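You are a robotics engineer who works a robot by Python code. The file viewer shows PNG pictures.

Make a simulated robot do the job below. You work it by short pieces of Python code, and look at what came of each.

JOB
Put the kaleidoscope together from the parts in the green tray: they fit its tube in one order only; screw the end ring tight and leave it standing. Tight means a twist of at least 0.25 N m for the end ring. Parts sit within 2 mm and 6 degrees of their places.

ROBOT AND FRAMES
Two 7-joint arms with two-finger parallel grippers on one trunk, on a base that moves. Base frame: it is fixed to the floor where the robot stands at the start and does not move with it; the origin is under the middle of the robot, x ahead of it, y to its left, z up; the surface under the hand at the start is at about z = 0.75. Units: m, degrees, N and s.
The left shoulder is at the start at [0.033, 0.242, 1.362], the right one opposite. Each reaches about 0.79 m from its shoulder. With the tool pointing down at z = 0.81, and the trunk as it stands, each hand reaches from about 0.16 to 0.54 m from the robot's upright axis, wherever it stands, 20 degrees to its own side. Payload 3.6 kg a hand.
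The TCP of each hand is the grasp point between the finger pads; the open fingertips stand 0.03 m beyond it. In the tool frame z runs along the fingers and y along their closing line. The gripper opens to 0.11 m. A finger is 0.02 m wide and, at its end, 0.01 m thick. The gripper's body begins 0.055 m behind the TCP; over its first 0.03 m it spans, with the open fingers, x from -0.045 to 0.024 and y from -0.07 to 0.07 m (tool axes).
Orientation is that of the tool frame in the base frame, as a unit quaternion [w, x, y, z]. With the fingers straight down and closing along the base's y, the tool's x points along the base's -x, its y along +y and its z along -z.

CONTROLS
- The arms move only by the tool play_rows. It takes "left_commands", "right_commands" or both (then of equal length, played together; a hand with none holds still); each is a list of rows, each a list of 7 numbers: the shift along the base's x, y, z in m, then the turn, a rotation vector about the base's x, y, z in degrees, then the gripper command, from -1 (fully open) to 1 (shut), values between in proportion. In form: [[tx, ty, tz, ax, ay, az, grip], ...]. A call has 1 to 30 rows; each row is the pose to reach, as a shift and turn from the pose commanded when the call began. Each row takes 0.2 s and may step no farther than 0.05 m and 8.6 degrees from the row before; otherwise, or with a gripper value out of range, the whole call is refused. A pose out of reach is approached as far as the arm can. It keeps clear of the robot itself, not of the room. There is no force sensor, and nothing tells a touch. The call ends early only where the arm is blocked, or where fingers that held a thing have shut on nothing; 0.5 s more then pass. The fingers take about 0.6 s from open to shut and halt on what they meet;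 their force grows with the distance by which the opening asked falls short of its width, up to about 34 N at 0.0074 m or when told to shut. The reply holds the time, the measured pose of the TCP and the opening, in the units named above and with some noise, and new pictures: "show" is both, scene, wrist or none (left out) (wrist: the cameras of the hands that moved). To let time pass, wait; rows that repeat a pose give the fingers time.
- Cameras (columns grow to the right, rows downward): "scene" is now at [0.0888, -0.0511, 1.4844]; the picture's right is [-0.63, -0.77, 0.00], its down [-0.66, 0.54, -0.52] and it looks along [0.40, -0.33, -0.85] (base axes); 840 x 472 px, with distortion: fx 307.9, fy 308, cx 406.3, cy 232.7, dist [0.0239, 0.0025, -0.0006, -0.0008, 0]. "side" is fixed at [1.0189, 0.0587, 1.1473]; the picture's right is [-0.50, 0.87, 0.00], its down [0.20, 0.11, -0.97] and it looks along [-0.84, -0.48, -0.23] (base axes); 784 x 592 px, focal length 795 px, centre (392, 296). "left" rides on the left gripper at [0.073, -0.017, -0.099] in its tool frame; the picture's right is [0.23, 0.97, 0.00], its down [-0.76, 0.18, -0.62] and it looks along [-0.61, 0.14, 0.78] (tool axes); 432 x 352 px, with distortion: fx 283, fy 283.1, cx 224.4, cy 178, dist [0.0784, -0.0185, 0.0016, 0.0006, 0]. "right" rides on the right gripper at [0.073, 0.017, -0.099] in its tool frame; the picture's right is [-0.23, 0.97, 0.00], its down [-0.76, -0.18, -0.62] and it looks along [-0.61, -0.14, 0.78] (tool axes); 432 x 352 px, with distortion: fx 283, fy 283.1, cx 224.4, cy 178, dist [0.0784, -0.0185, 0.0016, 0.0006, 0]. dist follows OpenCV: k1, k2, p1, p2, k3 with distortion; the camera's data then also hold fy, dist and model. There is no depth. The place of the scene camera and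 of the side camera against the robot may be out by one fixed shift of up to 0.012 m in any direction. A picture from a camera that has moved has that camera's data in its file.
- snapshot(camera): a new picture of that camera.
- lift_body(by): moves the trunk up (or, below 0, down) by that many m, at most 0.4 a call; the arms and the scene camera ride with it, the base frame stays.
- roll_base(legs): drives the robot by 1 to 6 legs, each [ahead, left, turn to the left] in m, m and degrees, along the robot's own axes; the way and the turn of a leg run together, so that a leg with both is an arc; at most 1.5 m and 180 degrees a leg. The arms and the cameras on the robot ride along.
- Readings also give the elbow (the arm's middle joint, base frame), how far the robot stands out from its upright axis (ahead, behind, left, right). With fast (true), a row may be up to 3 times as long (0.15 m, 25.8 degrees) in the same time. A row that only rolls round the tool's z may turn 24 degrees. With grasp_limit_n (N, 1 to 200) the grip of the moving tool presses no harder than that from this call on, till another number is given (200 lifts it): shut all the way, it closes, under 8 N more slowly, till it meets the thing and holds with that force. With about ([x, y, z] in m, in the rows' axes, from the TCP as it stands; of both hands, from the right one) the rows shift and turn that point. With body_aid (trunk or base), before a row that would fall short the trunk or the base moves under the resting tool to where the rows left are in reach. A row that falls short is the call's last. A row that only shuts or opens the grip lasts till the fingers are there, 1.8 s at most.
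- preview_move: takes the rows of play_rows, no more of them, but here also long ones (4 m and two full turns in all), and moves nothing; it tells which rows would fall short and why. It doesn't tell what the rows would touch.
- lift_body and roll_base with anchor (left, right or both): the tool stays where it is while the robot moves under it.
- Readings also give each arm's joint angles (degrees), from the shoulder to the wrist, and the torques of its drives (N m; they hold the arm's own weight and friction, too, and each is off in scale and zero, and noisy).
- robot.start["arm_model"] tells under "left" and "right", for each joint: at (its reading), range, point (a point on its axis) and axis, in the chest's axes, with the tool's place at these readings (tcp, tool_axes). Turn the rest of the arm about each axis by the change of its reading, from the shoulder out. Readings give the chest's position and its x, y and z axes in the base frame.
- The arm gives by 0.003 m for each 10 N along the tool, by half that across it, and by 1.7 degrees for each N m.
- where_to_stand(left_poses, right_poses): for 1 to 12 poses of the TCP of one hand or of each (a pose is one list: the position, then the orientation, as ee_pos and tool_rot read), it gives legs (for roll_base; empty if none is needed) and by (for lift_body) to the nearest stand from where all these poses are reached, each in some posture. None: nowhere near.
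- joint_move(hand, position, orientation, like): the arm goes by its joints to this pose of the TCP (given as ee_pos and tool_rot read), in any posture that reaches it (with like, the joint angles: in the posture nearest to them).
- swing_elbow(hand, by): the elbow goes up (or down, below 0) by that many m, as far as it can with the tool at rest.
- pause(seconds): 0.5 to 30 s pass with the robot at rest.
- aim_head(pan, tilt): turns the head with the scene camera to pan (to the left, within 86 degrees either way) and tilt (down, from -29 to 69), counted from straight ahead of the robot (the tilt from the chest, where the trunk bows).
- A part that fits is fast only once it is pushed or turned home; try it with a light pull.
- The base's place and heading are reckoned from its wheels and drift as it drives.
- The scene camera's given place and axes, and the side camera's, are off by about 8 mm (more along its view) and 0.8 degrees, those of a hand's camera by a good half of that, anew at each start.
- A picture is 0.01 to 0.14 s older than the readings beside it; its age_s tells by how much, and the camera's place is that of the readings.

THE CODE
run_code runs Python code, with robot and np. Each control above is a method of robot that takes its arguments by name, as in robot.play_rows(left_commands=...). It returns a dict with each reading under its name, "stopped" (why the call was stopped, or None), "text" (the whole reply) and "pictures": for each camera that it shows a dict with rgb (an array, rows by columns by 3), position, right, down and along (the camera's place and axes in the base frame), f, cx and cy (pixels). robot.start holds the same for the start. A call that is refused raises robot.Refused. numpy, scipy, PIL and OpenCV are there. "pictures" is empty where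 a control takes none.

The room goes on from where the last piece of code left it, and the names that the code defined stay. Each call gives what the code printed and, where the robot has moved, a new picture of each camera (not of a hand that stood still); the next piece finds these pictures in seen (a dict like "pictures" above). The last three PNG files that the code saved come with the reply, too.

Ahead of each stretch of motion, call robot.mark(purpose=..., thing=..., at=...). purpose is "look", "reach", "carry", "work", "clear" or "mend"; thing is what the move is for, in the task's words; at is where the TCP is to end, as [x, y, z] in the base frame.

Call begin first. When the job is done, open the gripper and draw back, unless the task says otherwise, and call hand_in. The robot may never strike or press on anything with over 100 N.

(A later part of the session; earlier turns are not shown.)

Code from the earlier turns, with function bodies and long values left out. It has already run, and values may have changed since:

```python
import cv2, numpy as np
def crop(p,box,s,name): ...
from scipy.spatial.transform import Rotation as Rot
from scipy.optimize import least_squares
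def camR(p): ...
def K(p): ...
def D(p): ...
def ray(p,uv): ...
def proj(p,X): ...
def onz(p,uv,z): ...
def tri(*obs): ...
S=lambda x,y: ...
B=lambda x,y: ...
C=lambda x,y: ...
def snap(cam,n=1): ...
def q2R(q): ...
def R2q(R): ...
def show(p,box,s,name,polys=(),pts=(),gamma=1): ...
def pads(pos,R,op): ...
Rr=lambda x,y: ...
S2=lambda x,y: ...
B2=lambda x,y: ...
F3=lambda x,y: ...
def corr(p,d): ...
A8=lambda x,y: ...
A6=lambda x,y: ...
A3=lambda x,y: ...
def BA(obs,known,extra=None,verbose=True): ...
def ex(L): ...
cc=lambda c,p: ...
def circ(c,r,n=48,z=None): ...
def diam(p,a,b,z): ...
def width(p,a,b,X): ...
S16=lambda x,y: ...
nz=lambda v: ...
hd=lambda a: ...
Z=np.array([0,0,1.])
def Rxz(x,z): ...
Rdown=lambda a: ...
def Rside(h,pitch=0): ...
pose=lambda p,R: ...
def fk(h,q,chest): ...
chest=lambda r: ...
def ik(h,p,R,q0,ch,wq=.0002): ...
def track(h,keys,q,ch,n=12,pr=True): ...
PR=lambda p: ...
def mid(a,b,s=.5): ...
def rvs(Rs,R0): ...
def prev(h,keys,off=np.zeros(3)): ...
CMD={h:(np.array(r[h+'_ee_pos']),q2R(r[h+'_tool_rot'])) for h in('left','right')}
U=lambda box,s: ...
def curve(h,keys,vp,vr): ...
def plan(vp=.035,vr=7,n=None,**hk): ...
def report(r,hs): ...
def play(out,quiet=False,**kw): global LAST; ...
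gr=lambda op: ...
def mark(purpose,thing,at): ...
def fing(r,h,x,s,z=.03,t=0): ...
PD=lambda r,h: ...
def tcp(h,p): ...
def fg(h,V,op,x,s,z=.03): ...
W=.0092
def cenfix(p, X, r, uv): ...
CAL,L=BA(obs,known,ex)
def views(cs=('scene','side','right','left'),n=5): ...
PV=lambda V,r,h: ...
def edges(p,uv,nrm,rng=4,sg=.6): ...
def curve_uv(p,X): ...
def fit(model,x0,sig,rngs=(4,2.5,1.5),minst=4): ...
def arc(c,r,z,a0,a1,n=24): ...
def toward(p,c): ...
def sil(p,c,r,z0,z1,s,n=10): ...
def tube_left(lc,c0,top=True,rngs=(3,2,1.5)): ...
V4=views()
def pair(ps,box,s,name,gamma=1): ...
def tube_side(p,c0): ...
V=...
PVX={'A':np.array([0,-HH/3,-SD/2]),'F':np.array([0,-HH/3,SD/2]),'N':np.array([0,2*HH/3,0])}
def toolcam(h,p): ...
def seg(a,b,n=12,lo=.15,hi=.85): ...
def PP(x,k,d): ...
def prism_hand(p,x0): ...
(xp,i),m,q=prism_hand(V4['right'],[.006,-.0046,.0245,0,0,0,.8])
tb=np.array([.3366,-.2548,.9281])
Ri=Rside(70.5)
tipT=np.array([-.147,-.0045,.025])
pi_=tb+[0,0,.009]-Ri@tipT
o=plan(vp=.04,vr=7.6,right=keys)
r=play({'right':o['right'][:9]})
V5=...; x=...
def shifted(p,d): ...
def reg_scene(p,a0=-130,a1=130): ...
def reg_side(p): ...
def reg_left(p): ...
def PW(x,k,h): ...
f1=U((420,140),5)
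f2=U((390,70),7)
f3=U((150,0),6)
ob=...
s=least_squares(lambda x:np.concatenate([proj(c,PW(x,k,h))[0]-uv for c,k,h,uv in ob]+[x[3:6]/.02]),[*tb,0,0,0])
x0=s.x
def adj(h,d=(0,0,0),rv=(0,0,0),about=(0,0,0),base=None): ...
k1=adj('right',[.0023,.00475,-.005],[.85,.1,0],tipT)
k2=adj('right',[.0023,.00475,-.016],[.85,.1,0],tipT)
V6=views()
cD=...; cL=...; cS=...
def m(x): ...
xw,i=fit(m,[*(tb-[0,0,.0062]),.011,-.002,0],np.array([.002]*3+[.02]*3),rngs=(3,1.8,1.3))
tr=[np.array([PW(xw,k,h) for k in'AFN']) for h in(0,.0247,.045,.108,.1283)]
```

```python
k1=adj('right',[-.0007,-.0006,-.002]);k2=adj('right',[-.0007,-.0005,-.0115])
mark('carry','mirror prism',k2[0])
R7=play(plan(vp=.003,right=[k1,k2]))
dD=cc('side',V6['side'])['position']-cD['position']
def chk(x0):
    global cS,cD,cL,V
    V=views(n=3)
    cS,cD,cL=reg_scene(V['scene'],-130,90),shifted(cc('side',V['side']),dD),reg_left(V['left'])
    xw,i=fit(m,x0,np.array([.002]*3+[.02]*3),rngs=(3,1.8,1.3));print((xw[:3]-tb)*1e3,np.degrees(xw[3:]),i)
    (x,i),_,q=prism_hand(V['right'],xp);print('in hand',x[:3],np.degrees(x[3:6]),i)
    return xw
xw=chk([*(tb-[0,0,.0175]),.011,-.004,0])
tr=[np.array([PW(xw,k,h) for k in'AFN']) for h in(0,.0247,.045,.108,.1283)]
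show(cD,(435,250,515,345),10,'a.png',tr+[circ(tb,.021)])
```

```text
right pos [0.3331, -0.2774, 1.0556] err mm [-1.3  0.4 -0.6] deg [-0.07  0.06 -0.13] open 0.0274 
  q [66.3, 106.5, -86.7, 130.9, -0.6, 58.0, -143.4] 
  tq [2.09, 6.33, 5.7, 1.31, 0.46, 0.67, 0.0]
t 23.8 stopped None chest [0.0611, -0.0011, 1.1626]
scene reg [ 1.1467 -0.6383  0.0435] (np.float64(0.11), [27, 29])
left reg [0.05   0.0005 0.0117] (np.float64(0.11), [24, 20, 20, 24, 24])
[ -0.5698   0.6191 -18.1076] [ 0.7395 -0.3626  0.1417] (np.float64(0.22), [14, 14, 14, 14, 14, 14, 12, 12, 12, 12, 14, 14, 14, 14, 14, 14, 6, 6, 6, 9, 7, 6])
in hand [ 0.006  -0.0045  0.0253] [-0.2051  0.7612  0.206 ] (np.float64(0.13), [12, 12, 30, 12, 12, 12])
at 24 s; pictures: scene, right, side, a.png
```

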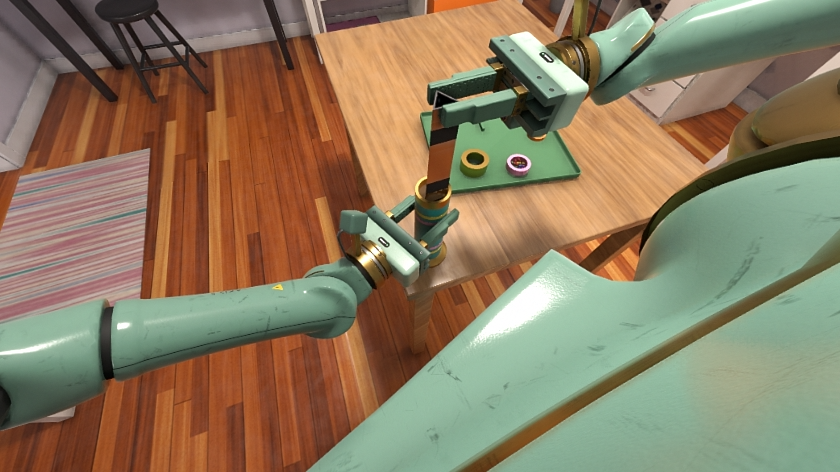

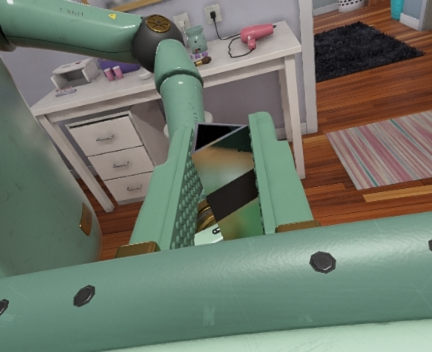

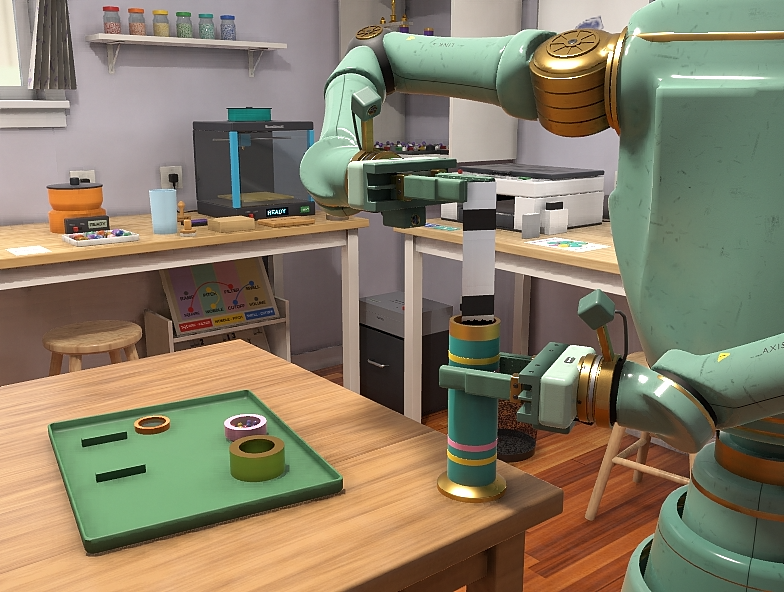

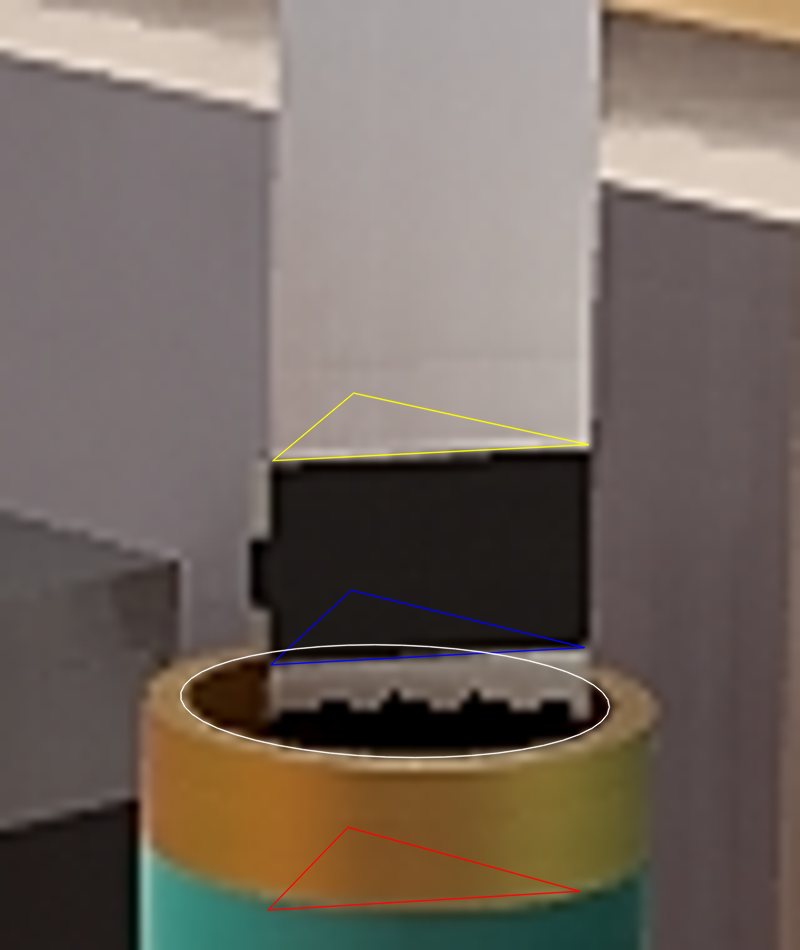

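```python
k=adj('right',[.0005,.0006,-.1165],[-.1,.15,0],tipT)
o=plan(vp=.011,right=[k]);print(prev('right',o['right']))
mark('carry','mirror prism',k[0])
R8=play(o)
V8=views(n=3);reg_left(V8['left'])
(x,i),_,q=prism_hand(V8['right'],xp);print('in hand',x[:3],np.degrees(x[3:6]),i)
print(tube_side(cc('side',V8['side']),tb))
crop(V8['side'],(400,270,530,380),8,'a.png');crop(V8['left'],(120,0,360,160),4,'b.png');crop(V8['right'],(130,80,330,250),5,'c.png')
```

```text
every row is in reach
right pos [0.3329, -0.2783, 0.9415] err mm [-2.3 -1.4  1.7] deg [-0.01 -0.03 -0.31] open 0.0274 
  q [59.4, 92.2, -99.0, 117.9, 2.0, 62.3, -165.8] 
  tq [4.14, 8.87, 5.26, 2.8, 0.34, 0.75, 0.05]
t 26.4 stopped None chest [0.0612, -0.0012, 1.1626]
left reg [0.05   0.0005 0.0116] (np.float64(0.2), [24, 20, 20, 24, 24])
in hand [ 0.0062 -0.0043  0.0251] [0.162  0.4224 0.4009] (np.float64(0.12), [12, 5, 15, 12, 12, 12])
[array([-0.12, 24.58]), array([ 0.77, 25.41]), array([ 0.8 , 25.18])]
at 26 s; pictures: scene, right, left, side, a.png, b.png, c.png
```

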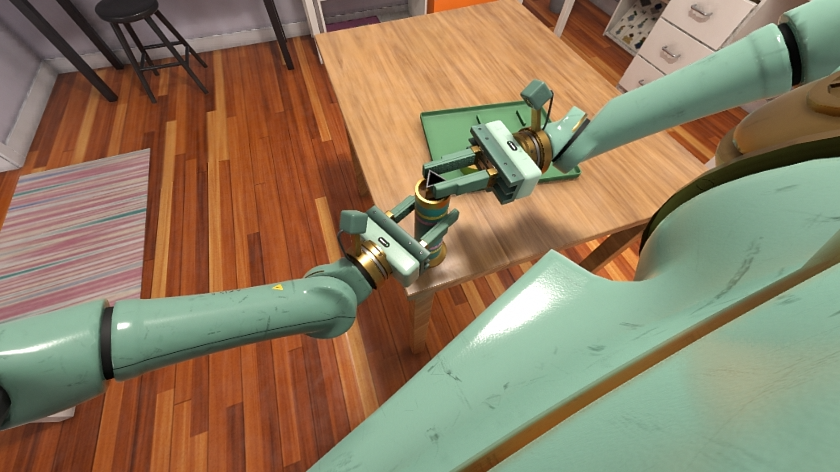

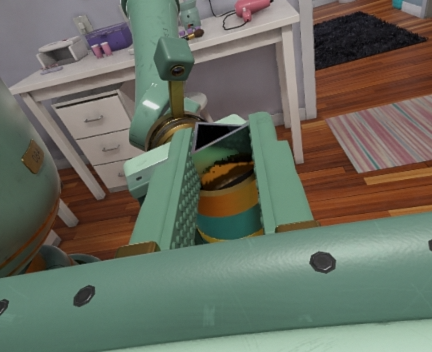

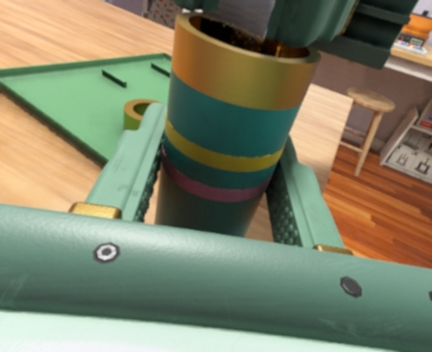

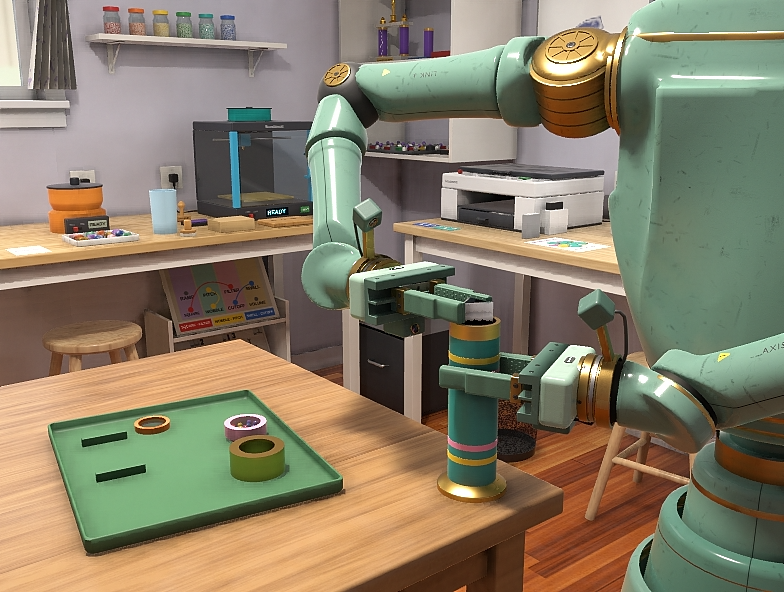

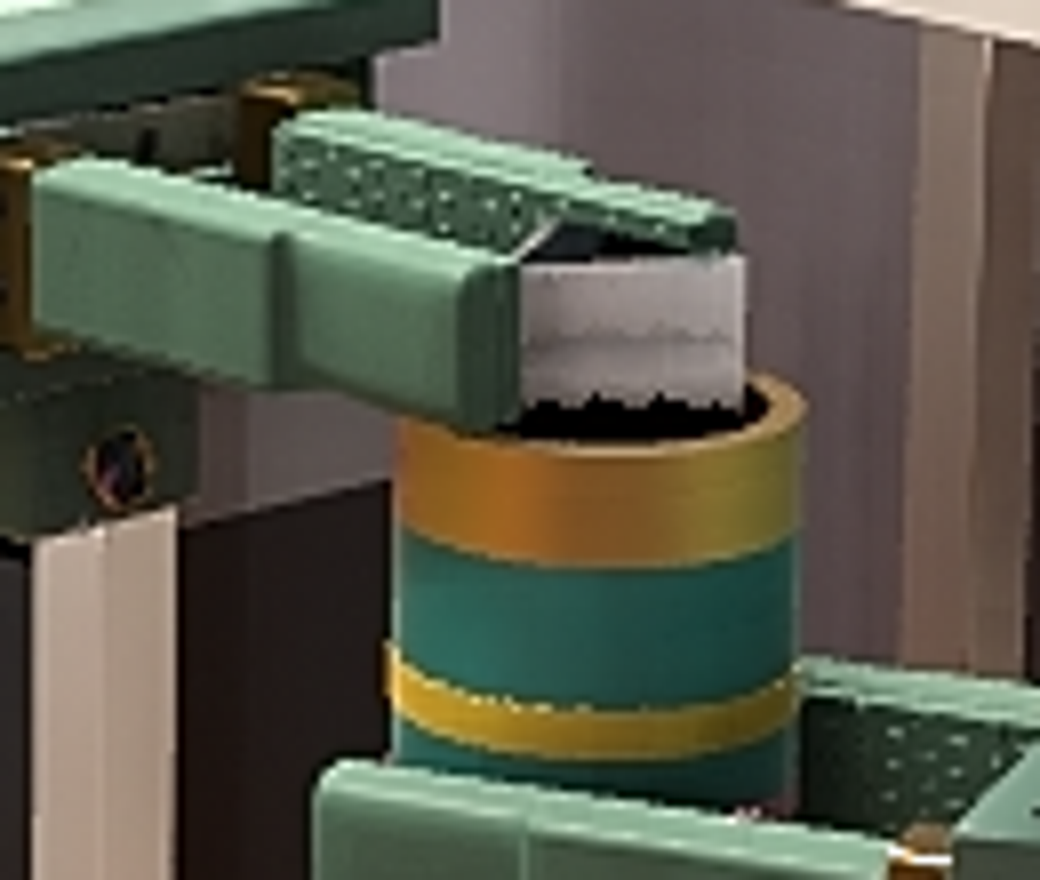

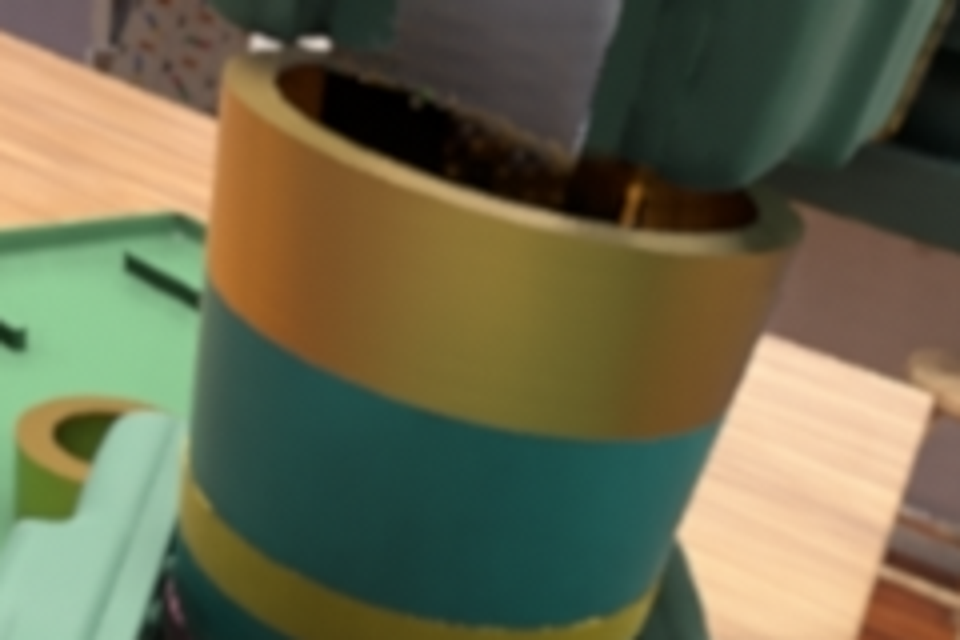

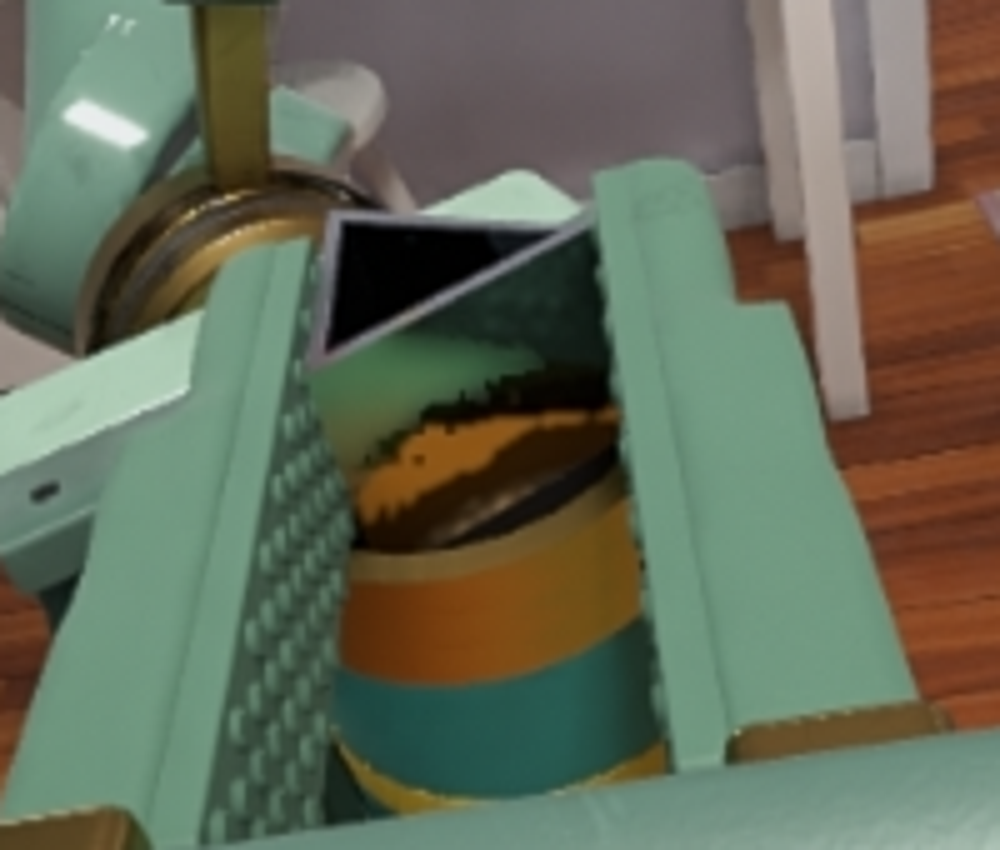

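```python
p,R=CMD['right'];mark('clear','mirror prism',p+[0,0,.02]-hd(70)*.01)
o={'right':[(p,R,gr(.032)),(p+[0,0,.004],R,gr(.04)),(p+[0,0,.012]-hd(70)*.003,R,gr(.05)),(p+[0,0,.022]-hd(70)*.01,R,gr(.056))]}
R9=play(o)
V9=views(n=4);reg_left(V9['left'])
pair([V4['scene'],V9['scene']],(410,170,456,212),15,'a.png');show(V9['right'],(160,110,300,230),7,'b.png',gamma=.7)
```

```text
right pos [0.3309, -0.2852, 0.9631] err mm [-0.9  1.1  1.3] deg [-0.04  0.15 -0.02] open 0.0562 
  q [60.2, 96.3, -96.9, 120.4, 0.2, 62.9, -161.8] 
  tq [4.04, 8.51, 5.29, 2.05, 0.31, 0.74, 0.05]
t 27.9 stopped None chest [0.0613, -0.0012, 1.1626]
left reg [0.05   0.0005 0.0117] (np.float64(0.11), [24, 20, 20, 24, 24])
at 28 s; pictures: scene, right, left, side, a.png, b.png
```

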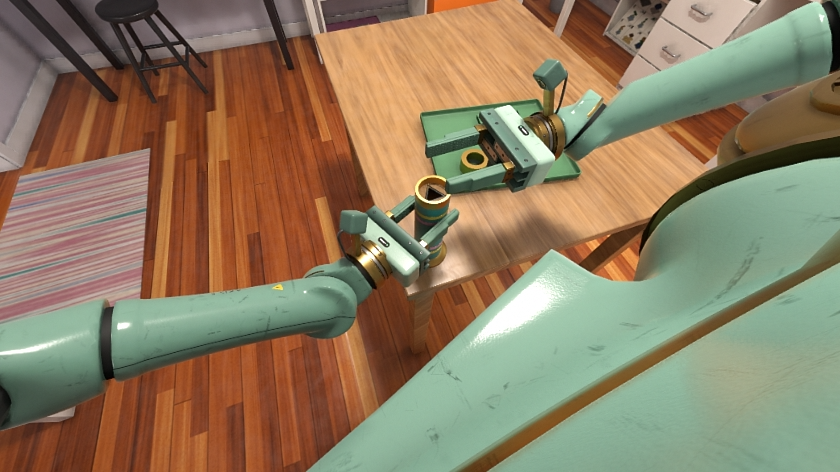

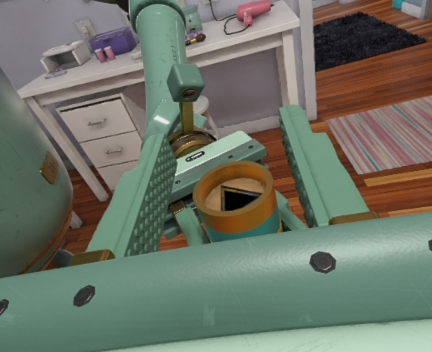

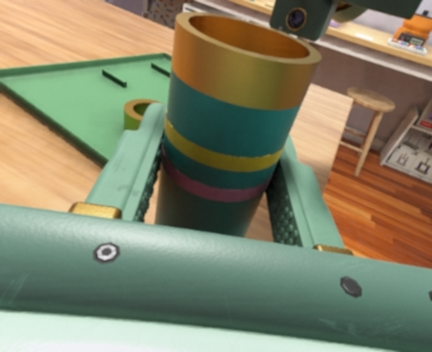

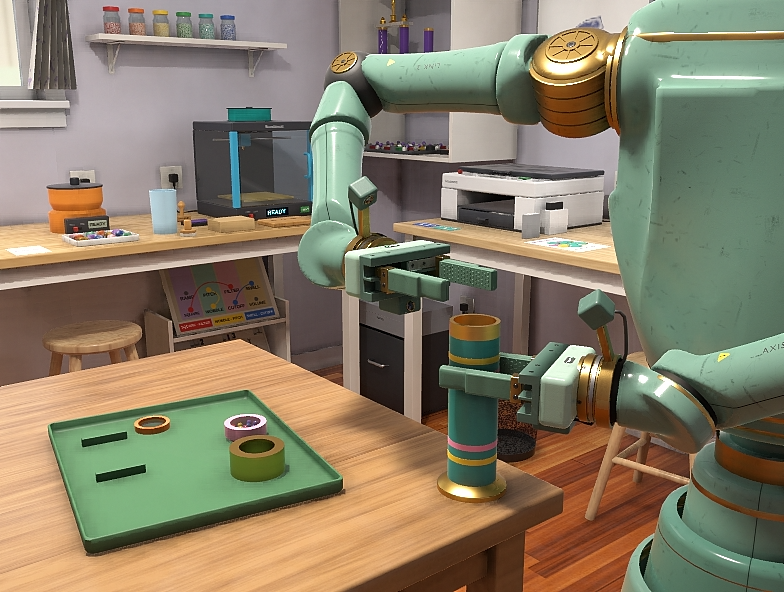

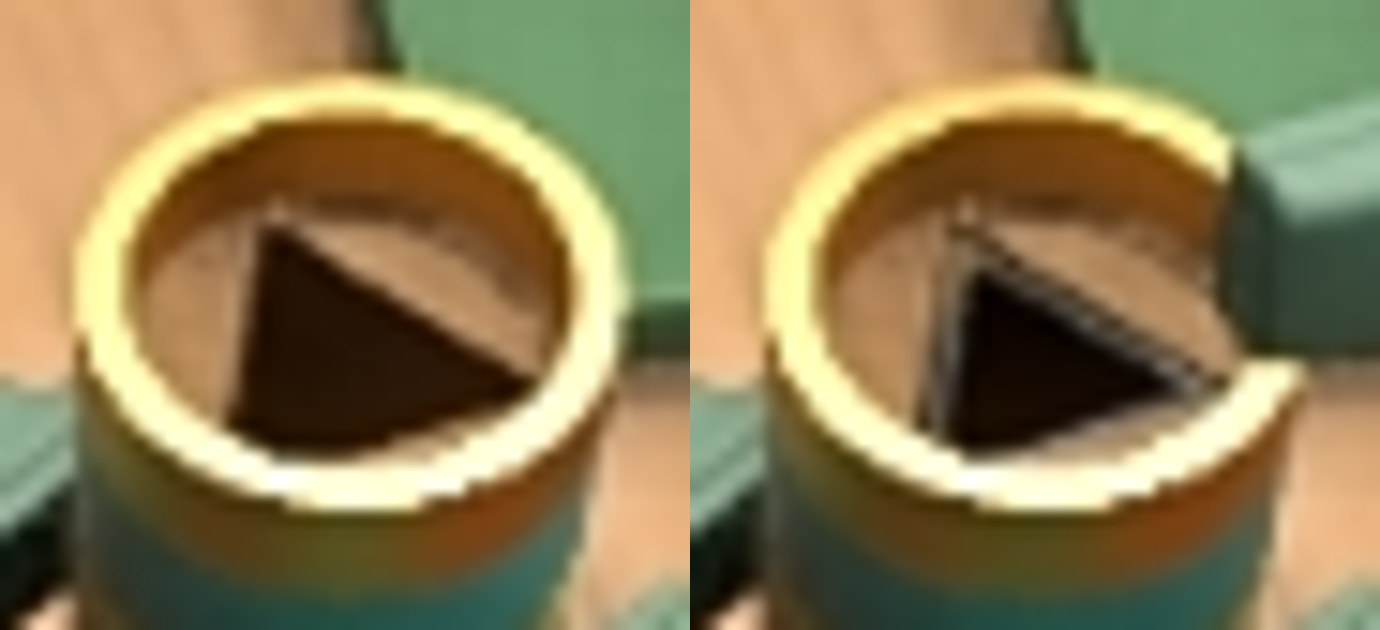

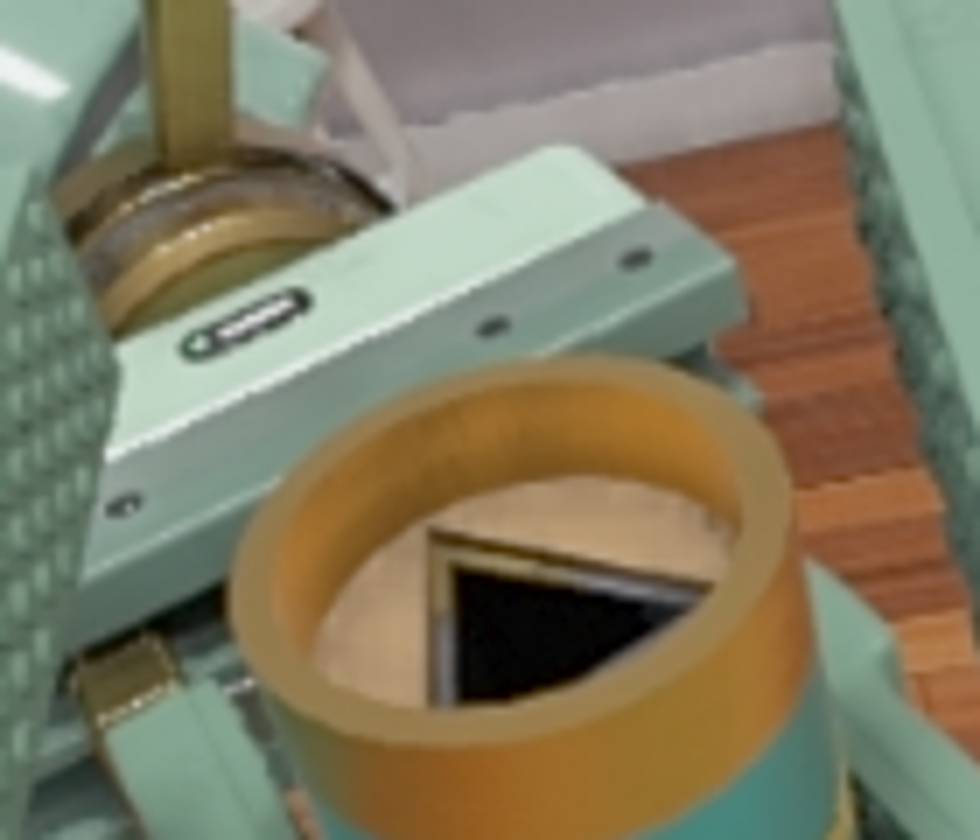

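```python
CMD['right']=(CMD['right'][0]+[-.002,-.0005,.0003],CMD['right'][1])
Rd=Rdown(25);ln=L['lens']
pa=np.array([ln[0],ln[1],.805])
c=CMD['right']
keys=[([.345,-.40,.955],mid(c,(pa,Rd),.35)[1]),([.385,-.585,.875],mid(c,(pa,Rd),.85)[1]),(pa,Rd,gr(.056))]
o=plan(right=keys);t=prev('right',o['right']+[(pa-[0,0,.02],Rd),(tb+[0,-.1,.05],Rd),(tb+[0,0,.035],Rd)]);print(len(o['right']),t)
if t.startswith('every'):
    mark('reach','glass disc',pa-[0,0,.0165]);R10=play(o);V10=views()
    show(cc('right',V10['right']),(130,60,330,220),5,'a.png',[circ(ln,.0205),circ(ln,.016)])
    show(cc('side',V10['side']),(105,375,205,450),10,'b.png',[circ(ln,.0205)]+pads(*CMD['right'],.056))
```

```text
16 every row is in reach
right pos [0.4035, -0.646, 0.8049] err mm [ 2.5  0.5 -0.1] deg [-0.05  0.22  0.07] open 0.0562 
  q [29.8, 70.9, -25.6, 63.1, -132.3, 93.5, -71.1] 
  tq [7.35, 16.87, 5.98, 1.58, -0.06, -0.14, 0.07]
t 31.6 stopped None chest [0.0613, -0.0012, 1.1628]
at 32 s; pictures: scene, right, left, side, a.png, b.png
```

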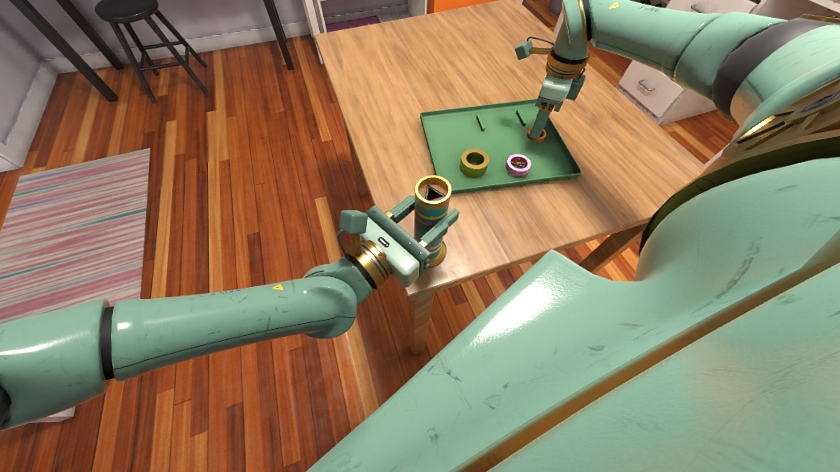

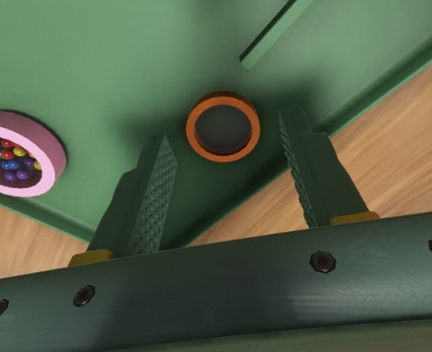

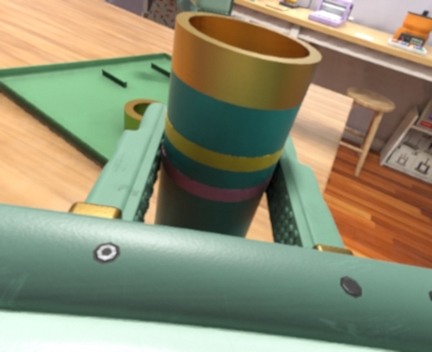

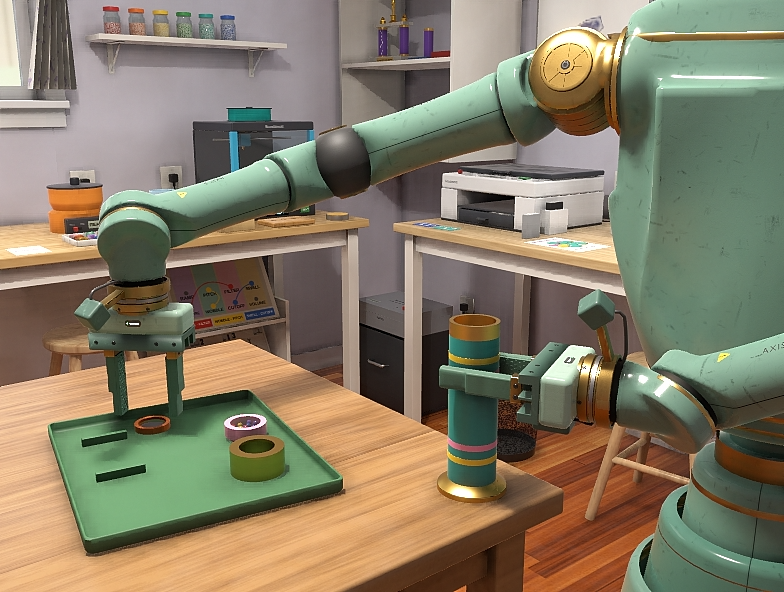

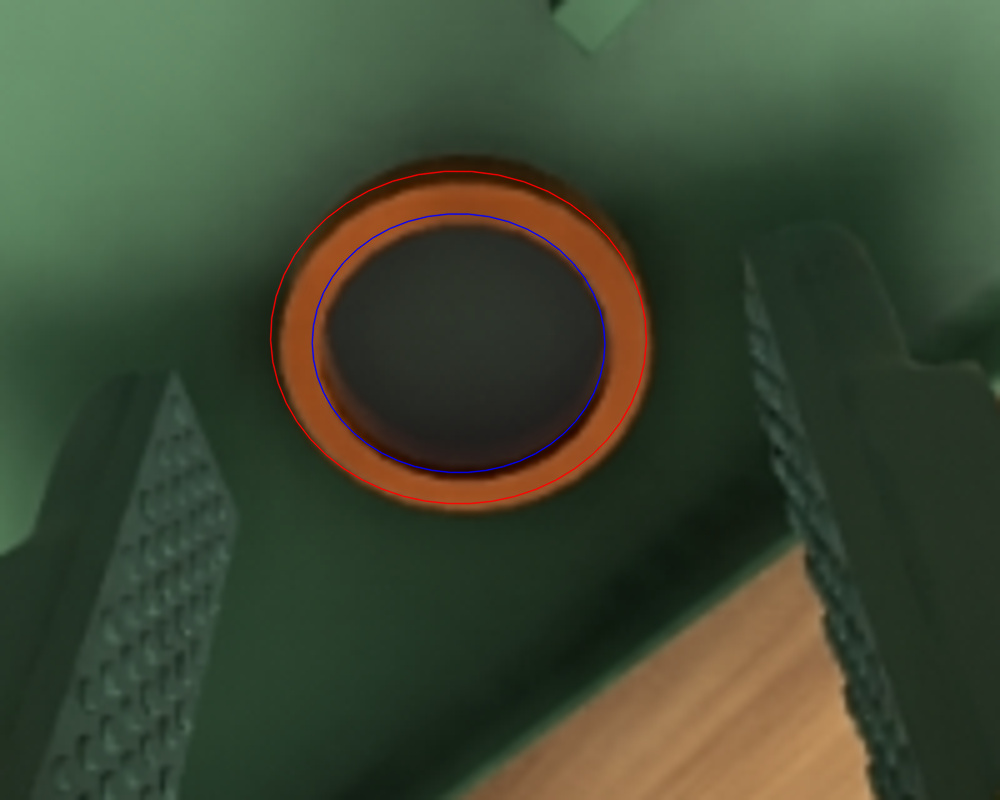

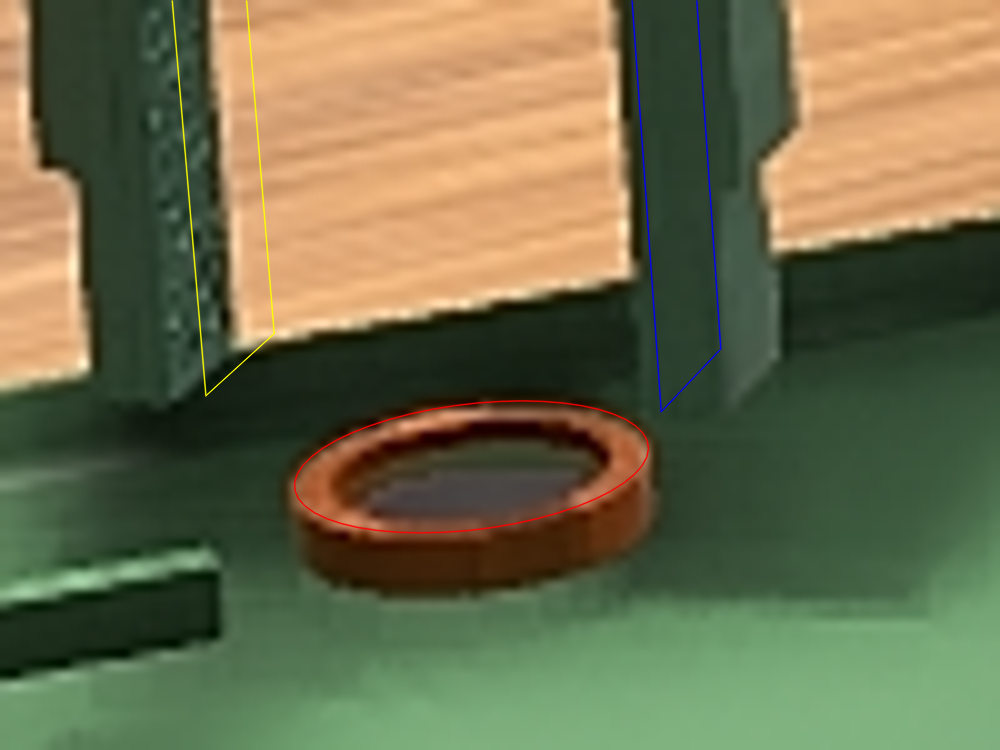

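```python
def tcirc(c,r,a0=0,a1=350,n=36,dz=0,rv=(0,0,0)):
    t=np.radians(np.linspace(a0,a1,n));return np.array(c[:3])+Rot.from_rotvec(rv).apply(np.stack([r*np.cos(t),r*np.sin(t),np.full(n,dz)],1))
q=toolcam('right',V10['right']);t,R=tcp('right',V10['right']);c0=R.T@(ln-t);print(t-CMD['right'][0],c0)
for r0 in(.02,.0205):
    x,i=fit(lambda x:[(q,tcirc(x,r0)),(q,tcirc(x,x[3]))],[*(c0+[-.001,.0005,0]),.0157],np.array([.002,.002,.004,.001]),rngs=(2.5,1.5,1));print(r0,x,i)
f=U((105,375),10);sdc=cc('side',V10['side'])
ob=[([W,.0281,.03],f(170,404)),([-W,.0281,.03],f(235,348)),([W,-.0281,.03],f(642,412))]
s=least_squares(lambda d:np.concatenate([proj(sdc,t+d+R@X)[0]-uv for X,uv in ob]+[d/.004]),np.zeros(3));print('side: lens in tool',R.T@(ln-t-s.x),s.fun)
show(V10['right'],(0,90,110,220),7,'a.png',gamma=.6)
```

```text
[ 0.0032 -0.0007  0.0004] [-0.0024 -0.002   0.0424]
0.02 [-0.0026 -0.0012  0.0405  0.0158] (np.float64(0.09), [36, 36])
0.0205 [-0.0045 -0.0017  0.0438  0.0161] (np.float64(0.1), [36, 36])
side: lens in tool [-0.0034 -0.0025  0.0422] [ 0.5299 -0.2034  0.353  -0.3901 -0.8284  0.5519  0.2672 -0.0142 -0.0545]
at 32 s; pictures: a.png
```

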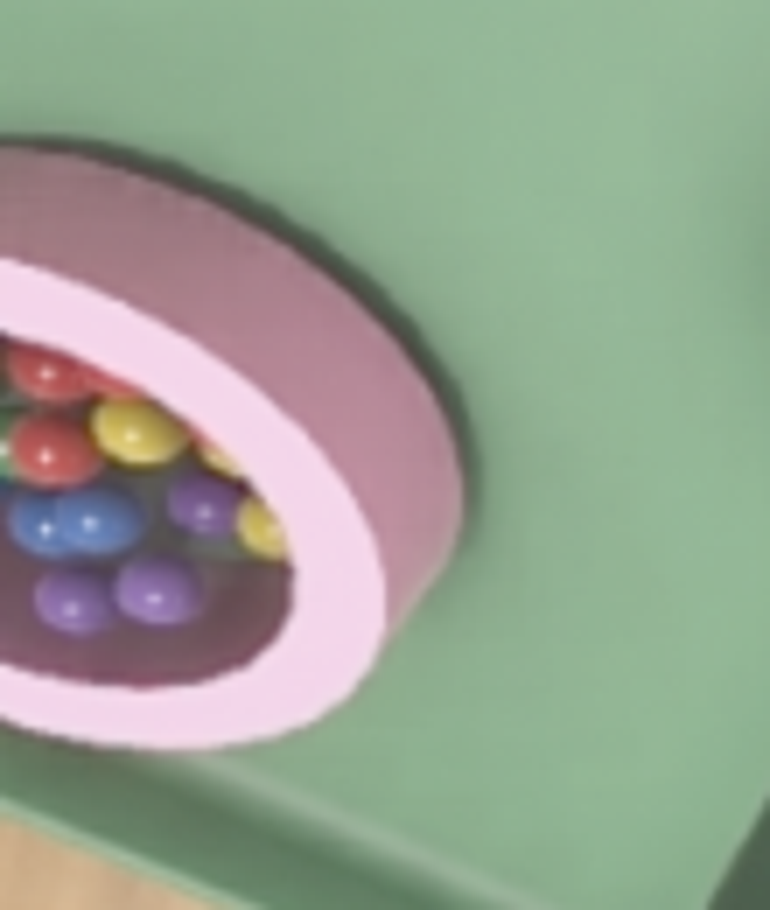

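```python
p,R=CMD['right']
o=plan(vp=.006,right=[(p+R@[-.003,-.0016,.008],R,gr(.051)),(p+R@[-.0035,-.0018,.0164],R,gr(.046))])
o['right'].append((*o['right'][-1][:2],1.))
mark('reach','glass disc',o['right'][-1][0])
R11=play(o,grasp_limit_n=12);V11=views(('side','right'))
RL=.02025
def lens_hand(p,c0=(0,0,.0258)):
    q=toolcam('right',p);m=lambda x:[(q,tcirc(x,RL,-70,70)),(q,tcirc(x,RL,110,250)),(q,tcirc(x,.01595))]
    x,i=fit(m,c0,np.array([.002,.002,.002]),rngs=(3,1.5,1));print('disc in hand',x,i);return x,q,m
xl,q,m_=lens_hand(V11['right'])
show(q,(130,60,330,220),5,'a.png',[a[1] for a in m_(xl)],gamma=.7);show(V11['side'],(105,375,205,450),10,'b.png',gamma=.7)
```

```text
right pos [0.3977, -0.6464, 0.7892] err mm [ 0.6 -0.   0.6] deg [-0.14  0.09 -0.04] open 0.0401 
  q [27.8, 70.0, -25.3, 62.4, -131.4, 90.7, -70.2] 
  tq [7.89, 16.94, 5.87, 1.63, 0.03, 0.02, 0.05]
t 33.8 stopped None chest [0.0611, -0.0012, 1.1628]
disc in hand [0.001  0.0001 0.0263] (np.float64(0.09), [36, 36, 36])
at 34 s; pictures: scene, right, left, side, a.png, b.png
```

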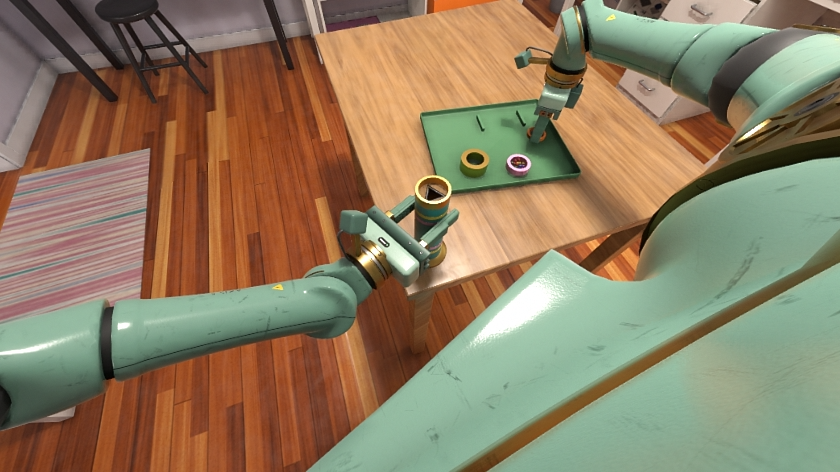

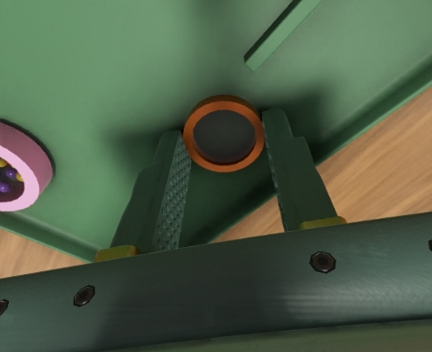

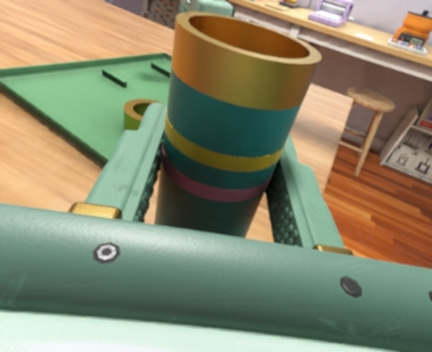

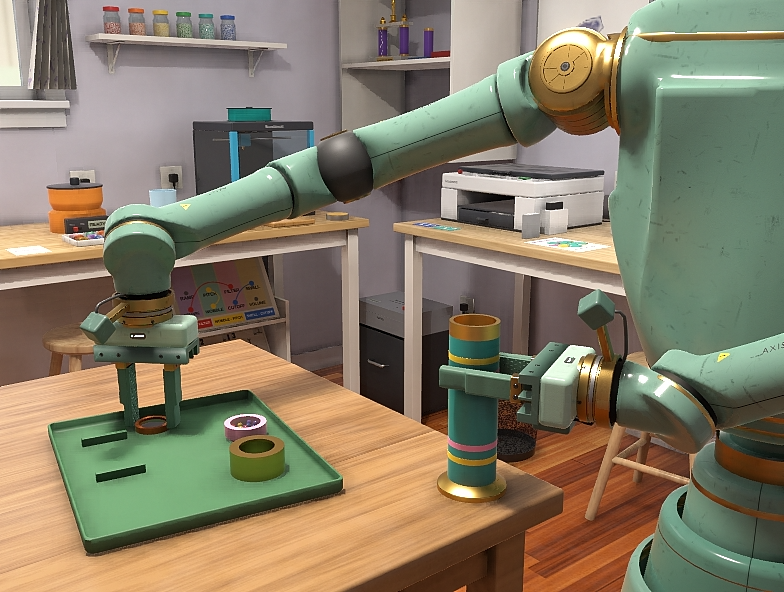

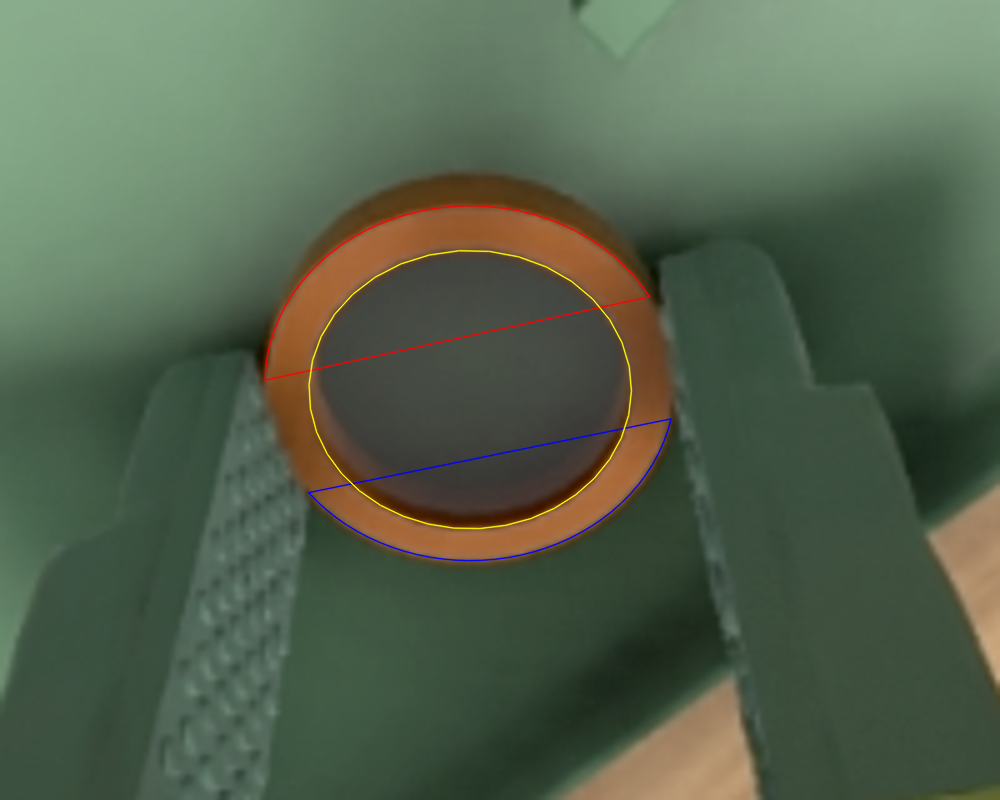

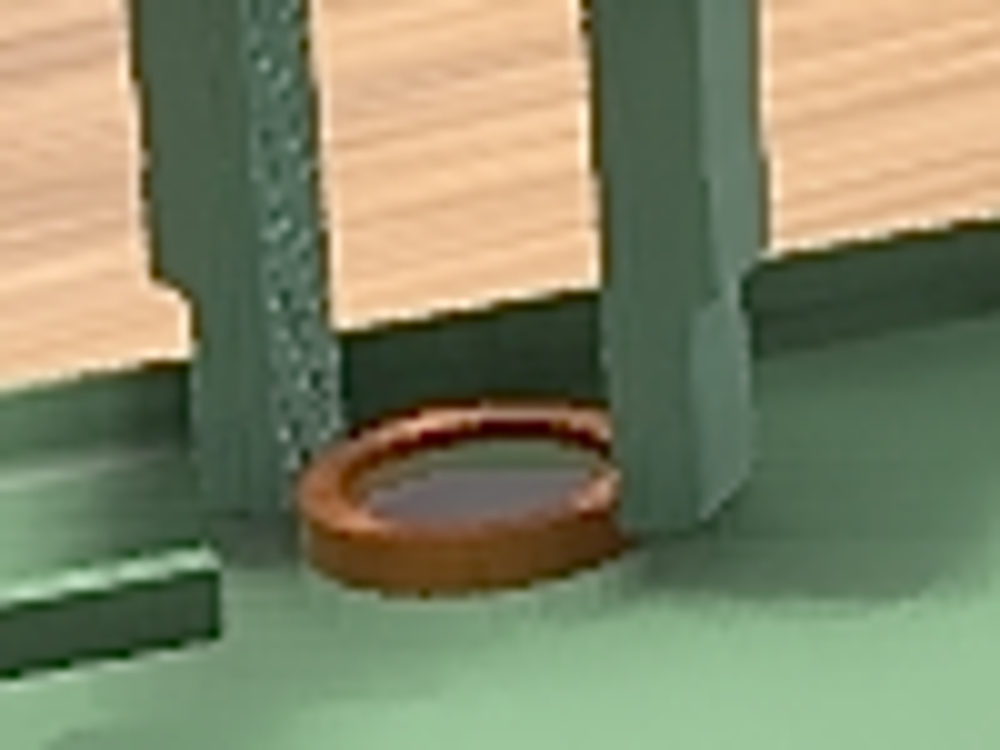

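```python
Rt=Rot.from_rotvec(np.radians([.4,0,0])).as_matrix()@Rd
def carry(pe,Re,grip=None):
    p,R=CMD['right'];d=pe-p
    keys=[(p+[0,0,.03],R),([*(p+d*.3)[:2],p[2]+d[2]*.78],mid((p,R),(pe,Re),.4)[1]),([*(p+d*.75)[:2],pe[2]+.025],mid((p,R),(pe,Re),.85)[1]),(pe+[0,0,.01],Re),(pe,Re)]
    return plan(vp=.028,right=keys)
pe=tb+[-.001,0,.004]-Rt@[.001,0,.0333]
o=carry(pe,Rt);t=prev('right',o['right']);print(len(o['right']),t)
if t.startswith('every'):
    mark('carry','glass disc',pe);R12=play(o);V12=views()
    xl,q,m_=lens_hand(V12['right'],xl)
    show(q,(130,60,330,220),5,'a.png',[a[1] for a in m_(xl)],gamma=.7);show(V12['side'],(430,280,520,360),11,'b.png',gamma=.7);show(V12['left'],(160,0,340,100),6,'c.png')
```

```text
19 every row is in reach
right pos [0.336, -0.2549, 0.9642] err mm [ 1.3  0.6 -1.2] deg [-0.31  0.14  0.07] open 0.0401 
  q [-32.3, 124.4, 34.4, 141.3, -104.1, 73.9, 25.9] 
  tq [9.3, 4.97, 4.88, -0.42, -0.05, -0.11, -0.02]
t 38.0 stopped None chest [0.0613, -0.0012, 1.1628]
disc in hand [0.001  0.0001 0.0263] (np.float64(0.11), [34, 32, 36])
at 38 s; pictures: scene, right, side, a.png, b.png, c.png
```

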